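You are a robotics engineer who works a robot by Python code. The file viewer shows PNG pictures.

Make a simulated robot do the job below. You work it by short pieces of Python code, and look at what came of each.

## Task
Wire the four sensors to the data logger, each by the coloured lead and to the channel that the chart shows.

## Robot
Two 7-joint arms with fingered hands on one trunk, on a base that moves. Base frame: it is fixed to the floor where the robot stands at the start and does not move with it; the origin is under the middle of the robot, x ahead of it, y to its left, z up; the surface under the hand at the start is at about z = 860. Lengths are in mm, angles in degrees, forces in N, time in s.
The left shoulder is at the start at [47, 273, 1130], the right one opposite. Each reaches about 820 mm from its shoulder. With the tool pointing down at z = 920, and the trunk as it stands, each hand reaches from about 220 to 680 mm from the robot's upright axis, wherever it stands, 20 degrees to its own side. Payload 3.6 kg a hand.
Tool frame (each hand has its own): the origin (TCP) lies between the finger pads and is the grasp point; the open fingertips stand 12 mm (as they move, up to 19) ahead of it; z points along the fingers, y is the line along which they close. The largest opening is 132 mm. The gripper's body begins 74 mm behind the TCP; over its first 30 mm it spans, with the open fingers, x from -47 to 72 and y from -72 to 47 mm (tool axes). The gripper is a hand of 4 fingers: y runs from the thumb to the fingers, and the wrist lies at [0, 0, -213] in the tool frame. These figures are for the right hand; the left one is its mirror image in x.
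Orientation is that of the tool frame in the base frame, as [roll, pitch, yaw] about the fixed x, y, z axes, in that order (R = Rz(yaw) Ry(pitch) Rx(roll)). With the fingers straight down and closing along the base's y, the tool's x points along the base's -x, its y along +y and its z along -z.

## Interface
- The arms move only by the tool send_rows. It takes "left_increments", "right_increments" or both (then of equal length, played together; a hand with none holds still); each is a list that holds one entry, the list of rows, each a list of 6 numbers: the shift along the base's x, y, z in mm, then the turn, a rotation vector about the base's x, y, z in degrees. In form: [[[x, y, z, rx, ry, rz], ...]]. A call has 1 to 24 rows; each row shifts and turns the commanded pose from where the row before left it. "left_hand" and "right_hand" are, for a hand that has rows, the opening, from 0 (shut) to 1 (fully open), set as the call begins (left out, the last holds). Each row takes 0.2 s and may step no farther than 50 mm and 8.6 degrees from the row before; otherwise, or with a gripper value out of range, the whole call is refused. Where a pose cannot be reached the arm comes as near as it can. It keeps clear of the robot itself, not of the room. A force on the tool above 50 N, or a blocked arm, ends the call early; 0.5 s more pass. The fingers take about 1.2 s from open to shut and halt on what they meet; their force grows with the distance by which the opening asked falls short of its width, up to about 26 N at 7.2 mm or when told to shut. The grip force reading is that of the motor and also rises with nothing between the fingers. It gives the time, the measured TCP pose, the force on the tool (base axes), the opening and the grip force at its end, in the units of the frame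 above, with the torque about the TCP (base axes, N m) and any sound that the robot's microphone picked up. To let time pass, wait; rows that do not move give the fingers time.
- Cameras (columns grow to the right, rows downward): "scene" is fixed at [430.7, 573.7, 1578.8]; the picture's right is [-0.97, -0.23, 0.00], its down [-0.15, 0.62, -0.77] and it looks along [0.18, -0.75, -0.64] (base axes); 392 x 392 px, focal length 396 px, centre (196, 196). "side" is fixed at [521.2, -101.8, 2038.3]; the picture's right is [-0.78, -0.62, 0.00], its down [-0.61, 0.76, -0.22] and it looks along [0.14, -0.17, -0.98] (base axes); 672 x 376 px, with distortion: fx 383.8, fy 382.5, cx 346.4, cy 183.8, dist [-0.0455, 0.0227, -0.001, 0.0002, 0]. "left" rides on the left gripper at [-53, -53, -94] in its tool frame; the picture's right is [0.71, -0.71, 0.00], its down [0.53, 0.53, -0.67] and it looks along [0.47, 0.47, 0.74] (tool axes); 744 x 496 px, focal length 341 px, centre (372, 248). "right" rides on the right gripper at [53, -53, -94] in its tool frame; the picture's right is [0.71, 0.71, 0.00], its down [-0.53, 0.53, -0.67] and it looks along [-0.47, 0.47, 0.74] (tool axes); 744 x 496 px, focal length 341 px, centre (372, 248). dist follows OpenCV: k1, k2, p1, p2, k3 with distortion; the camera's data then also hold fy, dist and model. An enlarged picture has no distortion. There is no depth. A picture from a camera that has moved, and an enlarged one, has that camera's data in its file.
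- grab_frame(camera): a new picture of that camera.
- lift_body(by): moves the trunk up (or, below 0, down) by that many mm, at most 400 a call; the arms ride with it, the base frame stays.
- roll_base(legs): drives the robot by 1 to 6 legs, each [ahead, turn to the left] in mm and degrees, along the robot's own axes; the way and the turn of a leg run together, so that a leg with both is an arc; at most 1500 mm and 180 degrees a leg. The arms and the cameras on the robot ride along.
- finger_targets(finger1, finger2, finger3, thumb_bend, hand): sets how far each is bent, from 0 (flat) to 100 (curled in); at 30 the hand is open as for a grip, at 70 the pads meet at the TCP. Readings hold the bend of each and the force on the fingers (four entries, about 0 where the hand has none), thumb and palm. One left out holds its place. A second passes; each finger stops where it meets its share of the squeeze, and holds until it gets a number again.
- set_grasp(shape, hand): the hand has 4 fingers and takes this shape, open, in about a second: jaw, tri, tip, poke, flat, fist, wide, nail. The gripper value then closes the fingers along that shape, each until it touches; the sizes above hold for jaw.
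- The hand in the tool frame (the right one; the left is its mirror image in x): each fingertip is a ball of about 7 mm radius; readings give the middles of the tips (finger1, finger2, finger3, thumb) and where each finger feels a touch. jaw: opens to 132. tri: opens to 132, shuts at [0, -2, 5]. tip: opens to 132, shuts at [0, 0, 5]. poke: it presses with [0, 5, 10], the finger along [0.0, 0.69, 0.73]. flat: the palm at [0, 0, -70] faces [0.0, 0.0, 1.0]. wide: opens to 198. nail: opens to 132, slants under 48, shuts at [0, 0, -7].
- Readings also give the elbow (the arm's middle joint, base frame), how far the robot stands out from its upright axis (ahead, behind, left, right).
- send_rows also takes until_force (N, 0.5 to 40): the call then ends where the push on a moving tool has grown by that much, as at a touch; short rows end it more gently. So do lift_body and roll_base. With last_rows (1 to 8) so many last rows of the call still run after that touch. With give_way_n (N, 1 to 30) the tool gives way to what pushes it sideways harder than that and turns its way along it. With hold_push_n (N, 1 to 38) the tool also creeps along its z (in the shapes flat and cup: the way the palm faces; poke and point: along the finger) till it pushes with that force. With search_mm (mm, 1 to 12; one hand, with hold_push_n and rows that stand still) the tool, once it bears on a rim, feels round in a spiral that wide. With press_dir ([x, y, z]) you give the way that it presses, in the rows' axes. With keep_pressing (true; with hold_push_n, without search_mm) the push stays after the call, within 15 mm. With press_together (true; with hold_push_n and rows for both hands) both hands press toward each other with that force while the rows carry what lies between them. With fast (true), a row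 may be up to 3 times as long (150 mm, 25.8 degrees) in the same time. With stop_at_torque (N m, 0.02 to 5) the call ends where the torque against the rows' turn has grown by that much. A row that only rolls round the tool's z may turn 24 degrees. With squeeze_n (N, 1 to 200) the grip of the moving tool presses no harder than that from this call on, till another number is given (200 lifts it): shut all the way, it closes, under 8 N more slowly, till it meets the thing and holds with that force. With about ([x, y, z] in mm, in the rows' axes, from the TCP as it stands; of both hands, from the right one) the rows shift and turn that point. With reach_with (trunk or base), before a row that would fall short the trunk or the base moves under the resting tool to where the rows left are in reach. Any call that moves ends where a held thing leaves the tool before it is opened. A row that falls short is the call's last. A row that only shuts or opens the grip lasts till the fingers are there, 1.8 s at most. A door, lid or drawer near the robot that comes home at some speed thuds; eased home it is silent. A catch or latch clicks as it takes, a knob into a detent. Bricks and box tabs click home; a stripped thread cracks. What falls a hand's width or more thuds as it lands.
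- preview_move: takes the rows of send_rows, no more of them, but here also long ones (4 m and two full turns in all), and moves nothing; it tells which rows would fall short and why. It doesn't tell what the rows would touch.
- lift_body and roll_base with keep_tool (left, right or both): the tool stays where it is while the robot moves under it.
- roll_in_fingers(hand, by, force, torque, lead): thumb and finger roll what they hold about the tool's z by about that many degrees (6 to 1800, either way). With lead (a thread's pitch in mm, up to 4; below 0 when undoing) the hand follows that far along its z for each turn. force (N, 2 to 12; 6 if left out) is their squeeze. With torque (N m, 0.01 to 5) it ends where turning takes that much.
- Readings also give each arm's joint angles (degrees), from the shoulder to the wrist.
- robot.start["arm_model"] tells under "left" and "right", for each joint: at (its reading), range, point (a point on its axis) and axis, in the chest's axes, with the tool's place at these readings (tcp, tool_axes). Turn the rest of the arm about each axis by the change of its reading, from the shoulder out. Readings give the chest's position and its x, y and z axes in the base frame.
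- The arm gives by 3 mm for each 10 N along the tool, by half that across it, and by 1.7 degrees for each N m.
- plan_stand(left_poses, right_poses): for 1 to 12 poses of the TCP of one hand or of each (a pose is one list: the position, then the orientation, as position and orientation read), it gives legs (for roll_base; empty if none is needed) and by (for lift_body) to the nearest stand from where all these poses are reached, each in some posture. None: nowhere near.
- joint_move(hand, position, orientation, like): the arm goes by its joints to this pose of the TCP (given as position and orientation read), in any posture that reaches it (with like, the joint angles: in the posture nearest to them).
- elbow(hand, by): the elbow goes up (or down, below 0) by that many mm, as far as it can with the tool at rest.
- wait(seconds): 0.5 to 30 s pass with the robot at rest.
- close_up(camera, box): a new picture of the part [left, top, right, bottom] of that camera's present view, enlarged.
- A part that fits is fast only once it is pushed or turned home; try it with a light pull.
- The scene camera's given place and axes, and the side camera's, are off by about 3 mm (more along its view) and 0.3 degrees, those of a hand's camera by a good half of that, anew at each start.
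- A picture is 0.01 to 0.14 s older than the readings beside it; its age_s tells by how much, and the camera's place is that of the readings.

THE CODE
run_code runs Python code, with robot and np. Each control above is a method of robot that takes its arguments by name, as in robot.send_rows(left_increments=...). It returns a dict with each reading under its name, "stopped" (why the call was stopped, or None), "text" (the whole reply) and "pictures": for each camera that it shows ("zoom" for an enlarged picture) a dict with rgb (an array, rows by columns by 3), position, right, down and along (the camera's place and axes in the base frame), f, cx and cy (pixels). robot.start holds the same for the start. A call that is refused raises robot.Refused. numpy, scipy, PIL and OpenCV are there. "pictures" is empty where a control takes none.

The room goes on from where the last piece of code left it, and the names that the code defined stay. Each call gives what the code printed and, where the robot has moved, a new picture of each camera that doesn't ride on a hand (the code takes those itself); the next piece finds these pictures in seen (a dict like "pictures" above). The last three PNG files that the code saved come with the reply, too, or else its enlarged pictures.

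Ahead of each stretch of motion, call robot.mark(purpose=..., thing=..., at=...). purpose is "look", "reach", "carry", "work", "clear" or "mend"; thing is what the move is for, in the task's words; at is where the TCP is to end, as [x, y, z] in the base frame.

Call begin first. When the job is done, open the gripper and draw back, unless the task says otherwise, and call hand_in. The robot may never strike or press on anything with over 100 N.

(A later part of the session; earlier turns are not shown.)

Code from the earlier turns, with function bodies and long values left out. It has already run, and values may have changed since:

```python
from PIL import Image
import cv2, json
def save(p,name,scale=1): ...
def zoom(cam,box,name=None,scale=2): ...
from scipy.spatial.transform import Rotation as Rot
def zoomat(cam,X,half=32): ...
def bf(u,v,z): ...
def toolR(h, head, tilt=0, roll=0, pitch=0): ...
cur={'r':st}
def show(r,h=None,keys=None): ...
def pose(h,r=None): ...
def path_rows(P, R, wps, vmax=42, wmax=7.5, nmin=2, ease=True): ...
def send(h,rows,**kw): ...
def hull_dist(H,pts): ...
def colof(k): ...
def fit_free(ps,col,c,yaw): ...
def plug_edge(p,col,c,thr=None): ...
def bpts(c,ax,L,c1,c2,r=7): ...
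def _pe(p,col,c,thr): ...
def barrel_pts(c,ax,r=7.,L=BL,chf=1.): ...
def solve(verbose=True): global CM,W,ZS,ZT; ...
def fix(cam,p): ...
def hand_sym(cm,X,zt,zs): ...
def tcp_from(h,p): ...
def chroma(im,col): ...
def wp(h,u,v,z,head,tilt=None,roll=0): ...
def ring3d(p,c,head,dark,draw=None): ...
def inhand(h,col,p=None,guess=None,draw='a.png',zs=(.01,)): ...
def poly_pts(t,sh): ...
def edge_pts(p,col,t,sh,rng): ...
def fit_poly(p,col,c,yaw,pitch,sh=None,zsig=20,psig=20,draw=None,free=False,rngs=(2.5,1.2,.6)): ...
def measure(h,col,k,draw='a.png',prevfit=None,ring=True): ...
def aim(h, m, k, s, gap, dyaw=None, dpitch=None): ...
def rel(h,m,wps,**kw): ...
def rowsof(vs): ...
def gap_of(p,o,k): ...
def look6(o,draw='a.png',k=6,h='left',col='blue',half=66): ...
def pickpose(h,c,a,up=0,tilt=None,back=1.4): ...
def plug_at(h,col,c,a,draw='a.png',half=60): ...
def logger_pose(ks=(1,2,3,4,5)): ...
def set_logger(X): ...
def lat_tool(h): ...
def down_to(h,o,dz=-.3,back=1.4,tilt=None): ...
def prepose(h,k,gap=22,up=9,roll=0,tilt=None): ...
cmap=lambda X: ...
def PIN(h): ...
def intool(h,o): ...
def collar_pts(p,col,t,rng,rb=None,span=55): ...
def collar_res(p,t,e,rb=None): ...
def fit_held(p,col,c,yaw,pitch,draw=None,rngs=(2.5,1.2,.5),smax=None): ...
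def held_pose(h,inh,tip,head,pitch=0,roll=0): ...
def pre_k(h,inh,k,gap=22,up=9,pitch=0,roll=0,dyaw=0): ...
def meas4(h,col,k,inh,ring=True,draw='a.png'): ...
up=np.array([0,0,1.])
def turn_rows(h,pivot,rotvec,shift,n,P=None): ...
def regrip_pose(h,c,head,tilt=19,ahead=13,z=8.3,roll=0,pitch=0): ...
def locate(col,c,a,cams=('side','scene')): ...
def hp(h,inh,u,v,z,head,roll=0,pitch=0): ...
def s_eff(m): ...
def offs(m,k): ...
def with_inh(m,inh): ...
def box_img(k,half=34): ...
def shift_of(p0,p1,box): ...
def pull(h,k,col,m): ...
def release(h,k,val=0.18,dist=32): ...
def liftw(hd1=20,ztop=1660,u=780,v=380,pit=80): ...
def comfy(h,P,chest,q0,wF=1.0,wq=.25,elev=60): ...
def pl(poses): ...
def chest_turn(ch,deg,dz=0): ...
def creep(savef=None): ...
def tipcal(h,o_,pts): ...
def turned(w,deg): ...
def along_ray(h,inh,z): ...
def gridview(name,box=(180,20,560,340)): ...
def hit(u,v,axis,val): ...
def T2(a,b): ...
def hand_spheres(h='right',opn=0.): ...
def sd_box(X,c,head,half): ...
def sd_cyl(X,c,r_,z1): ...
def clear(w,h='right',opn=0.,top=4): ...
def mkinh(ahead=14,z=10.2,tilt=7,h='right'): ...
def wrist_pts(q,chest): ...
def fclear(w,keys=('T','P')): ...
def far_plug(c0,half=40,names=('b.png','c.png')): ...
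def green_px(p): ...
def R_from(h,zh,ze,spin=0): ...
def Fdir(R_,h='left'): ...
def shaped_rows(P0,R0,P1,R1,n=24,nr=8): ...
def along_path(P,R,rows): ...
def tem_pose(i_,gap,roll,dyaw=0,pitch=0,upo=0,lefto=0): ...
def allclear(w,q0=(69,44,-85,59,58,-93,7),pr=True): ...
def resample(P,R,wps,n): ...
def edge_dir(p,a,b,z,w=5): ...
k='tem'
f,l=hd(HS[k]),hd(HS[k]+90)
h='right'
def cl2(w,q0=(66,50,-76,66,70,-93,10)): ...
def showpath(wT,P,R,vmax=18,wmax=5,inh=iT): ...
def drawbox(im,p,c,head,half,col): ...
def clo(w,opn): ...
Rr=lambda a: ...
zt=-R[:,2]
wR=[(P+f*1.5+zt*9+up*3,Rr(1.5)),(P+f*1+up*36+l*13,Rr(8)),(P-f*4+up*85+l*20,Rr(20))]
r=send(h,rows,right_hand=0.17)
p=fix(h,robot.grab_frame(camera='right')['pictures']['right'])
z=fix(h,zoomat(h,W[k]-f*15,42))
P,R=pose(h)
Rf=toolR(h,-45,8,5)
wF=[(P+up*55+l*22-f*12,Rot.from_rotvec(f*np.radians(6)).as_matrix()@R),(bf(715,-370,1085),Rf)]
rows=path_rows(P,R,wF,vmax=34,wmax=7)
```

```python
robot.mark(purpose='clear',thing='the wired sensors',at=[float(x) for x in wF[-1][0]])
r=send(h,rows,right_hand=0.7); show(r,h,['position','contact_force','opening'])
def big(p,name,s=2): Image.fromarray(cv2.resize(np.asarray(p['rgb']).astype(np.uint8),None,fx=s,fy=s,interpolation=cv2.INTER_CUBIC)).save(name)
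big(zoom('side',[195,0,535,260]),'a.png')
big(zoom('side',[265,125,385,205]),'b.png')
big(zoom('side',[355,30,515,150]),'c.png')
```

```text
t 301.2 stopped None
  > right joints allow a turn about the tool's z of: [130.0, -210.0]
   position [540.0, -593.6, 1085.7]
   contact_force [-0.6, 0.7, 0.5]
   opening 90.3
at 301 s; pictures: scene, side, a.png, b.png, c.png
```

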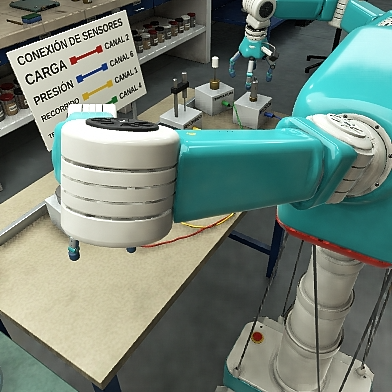

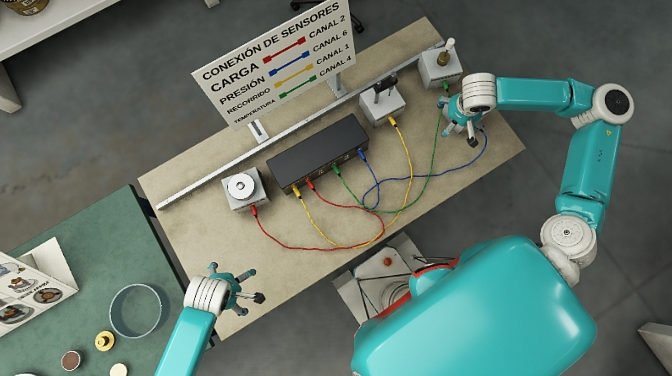

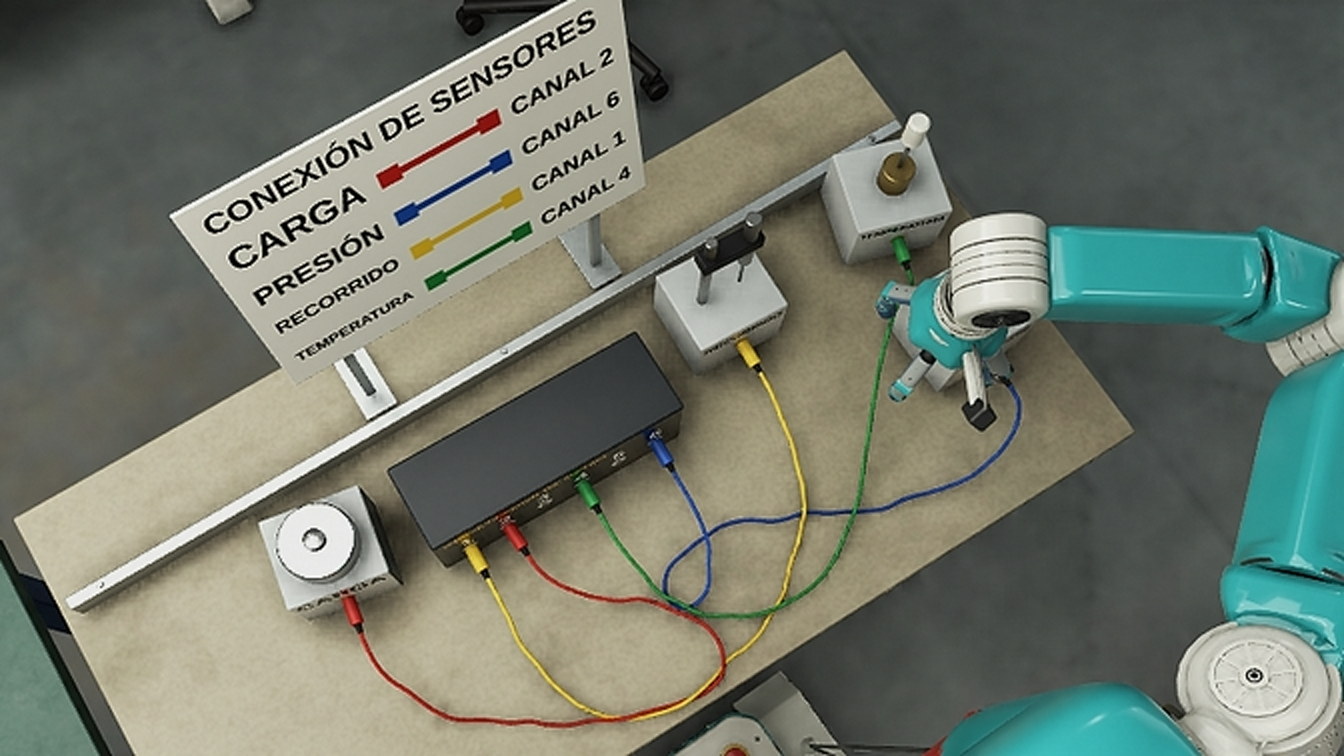

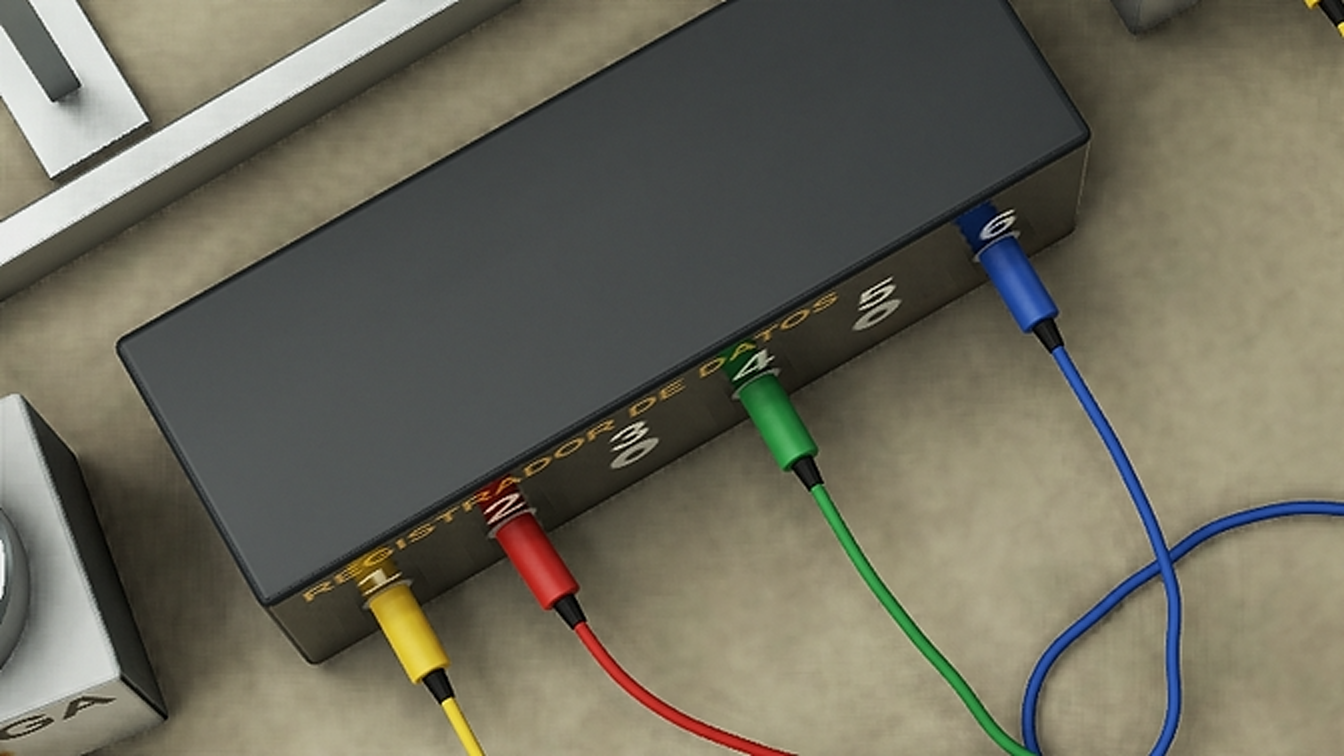

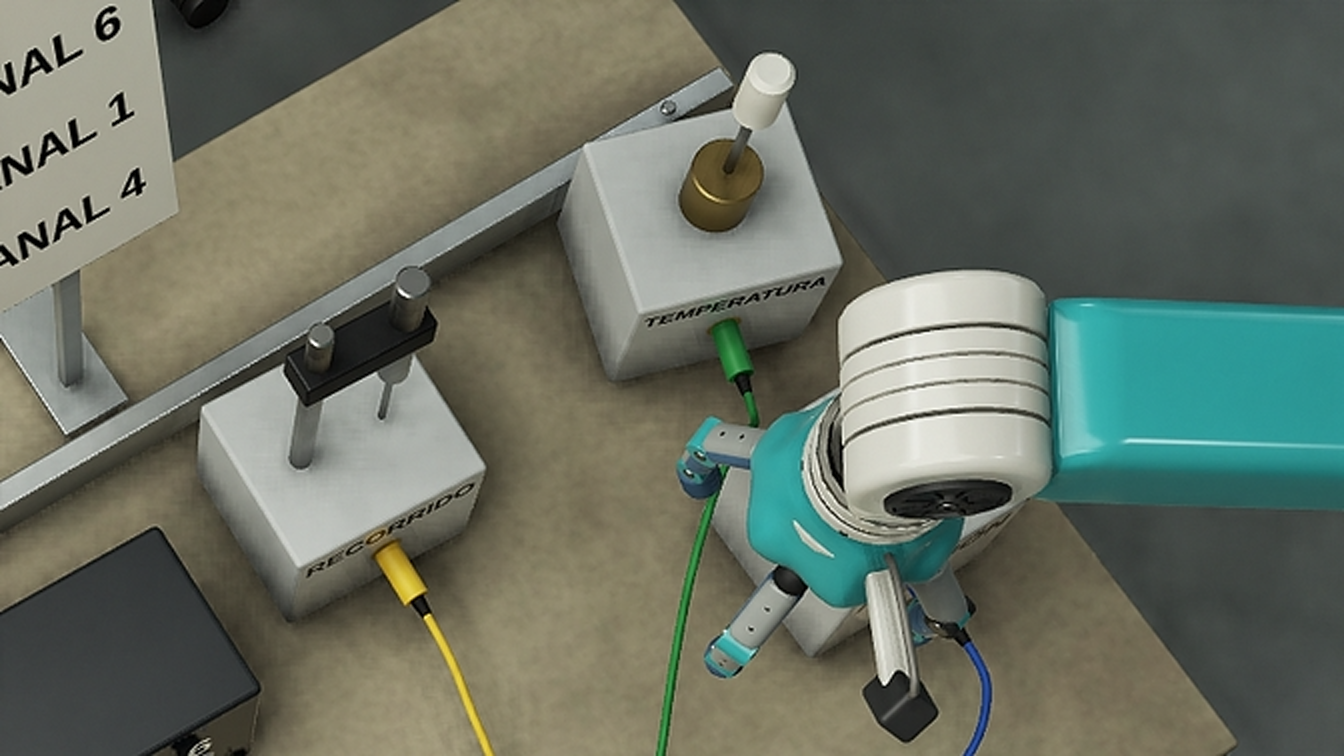

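```python
big(zoom('scene',[160,50,285,175]),'a.png')
big(zoom('side',[210,160,300,230]),'b.png')
s0=np.asarray(robot.start['pictures']['side']['rgb']).astype(np.uint8); s1=np.asarray(robot.grab_frame(camera='side')['pictures']['side']['rgb']).astype(np.uint8)
c0=cv2.resize(s0[0:260,130:540],None,fx=2,fy=2,interpolation=cv2.INTER_CUBIC); c1=cv2.resize(s1[0:260,130:540],None,fx=2,fy=2,interpolation=cv2.INTER_CUBIC)
Image.fromarray(np.vstack([c0,c1])).save('c.png')
print(cur['r']['left_position'],cur['r']['left_opening'],cur['r']['right_position'],cur['r']['right_opening'])
```

```text
[720.4, 119.1, 1068.6] 117.9 [540.0, -593.6, 1085.7] 90.3
at 301 s; pictures: a.png, b.png, c.png
```

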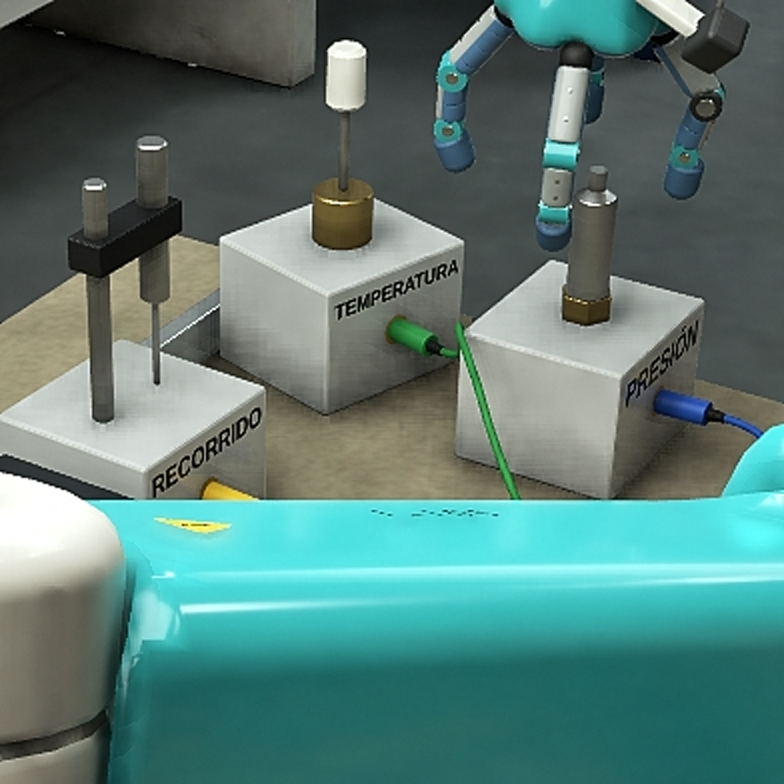

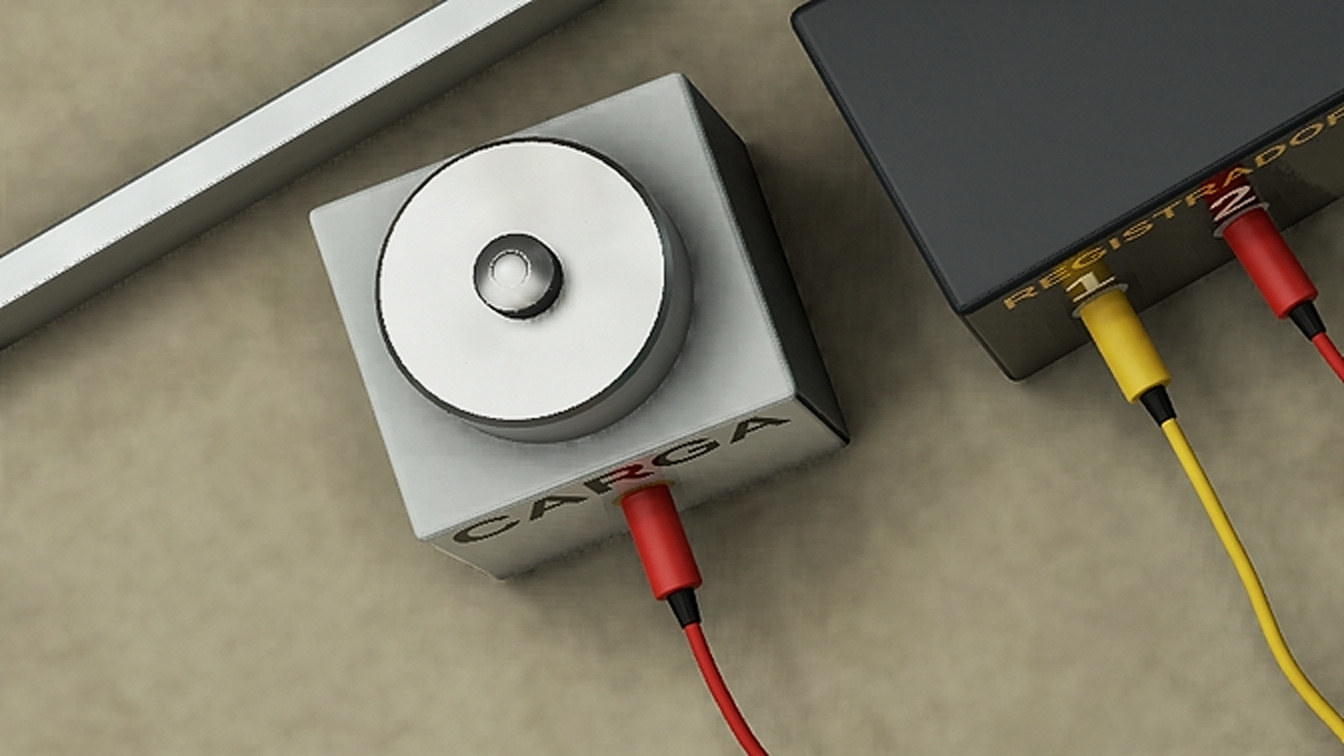

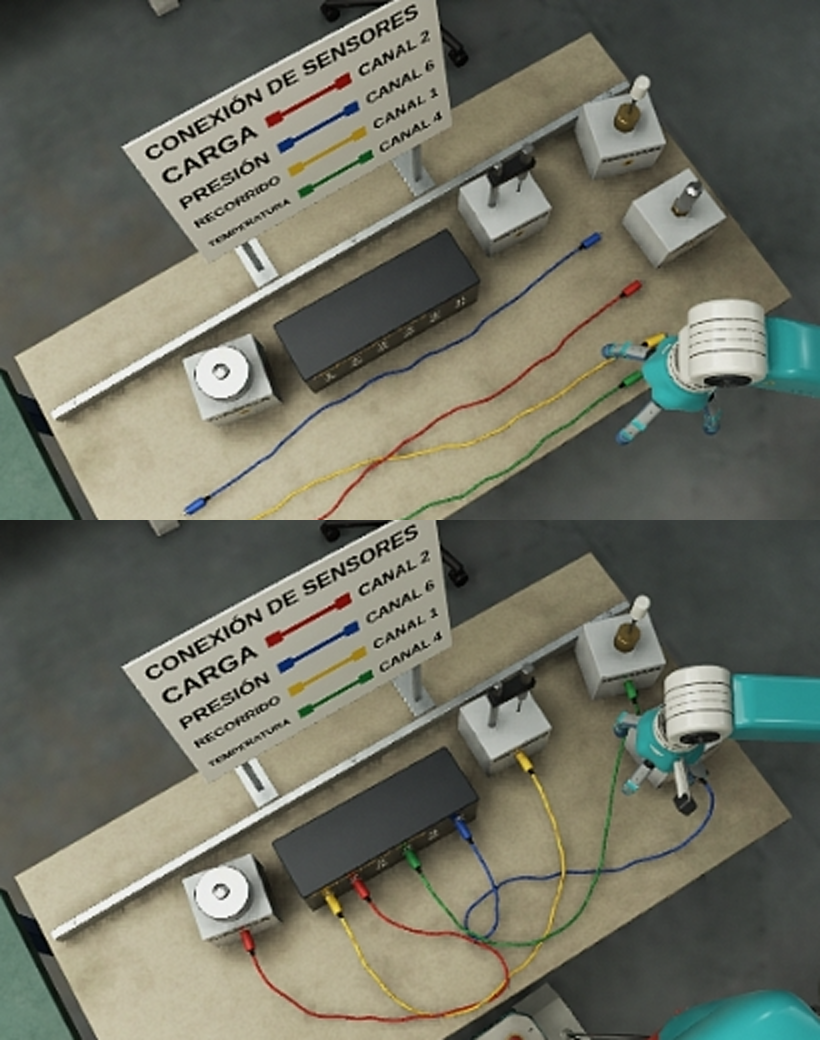

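Request:
hand_in()

```text
Handed in.
```

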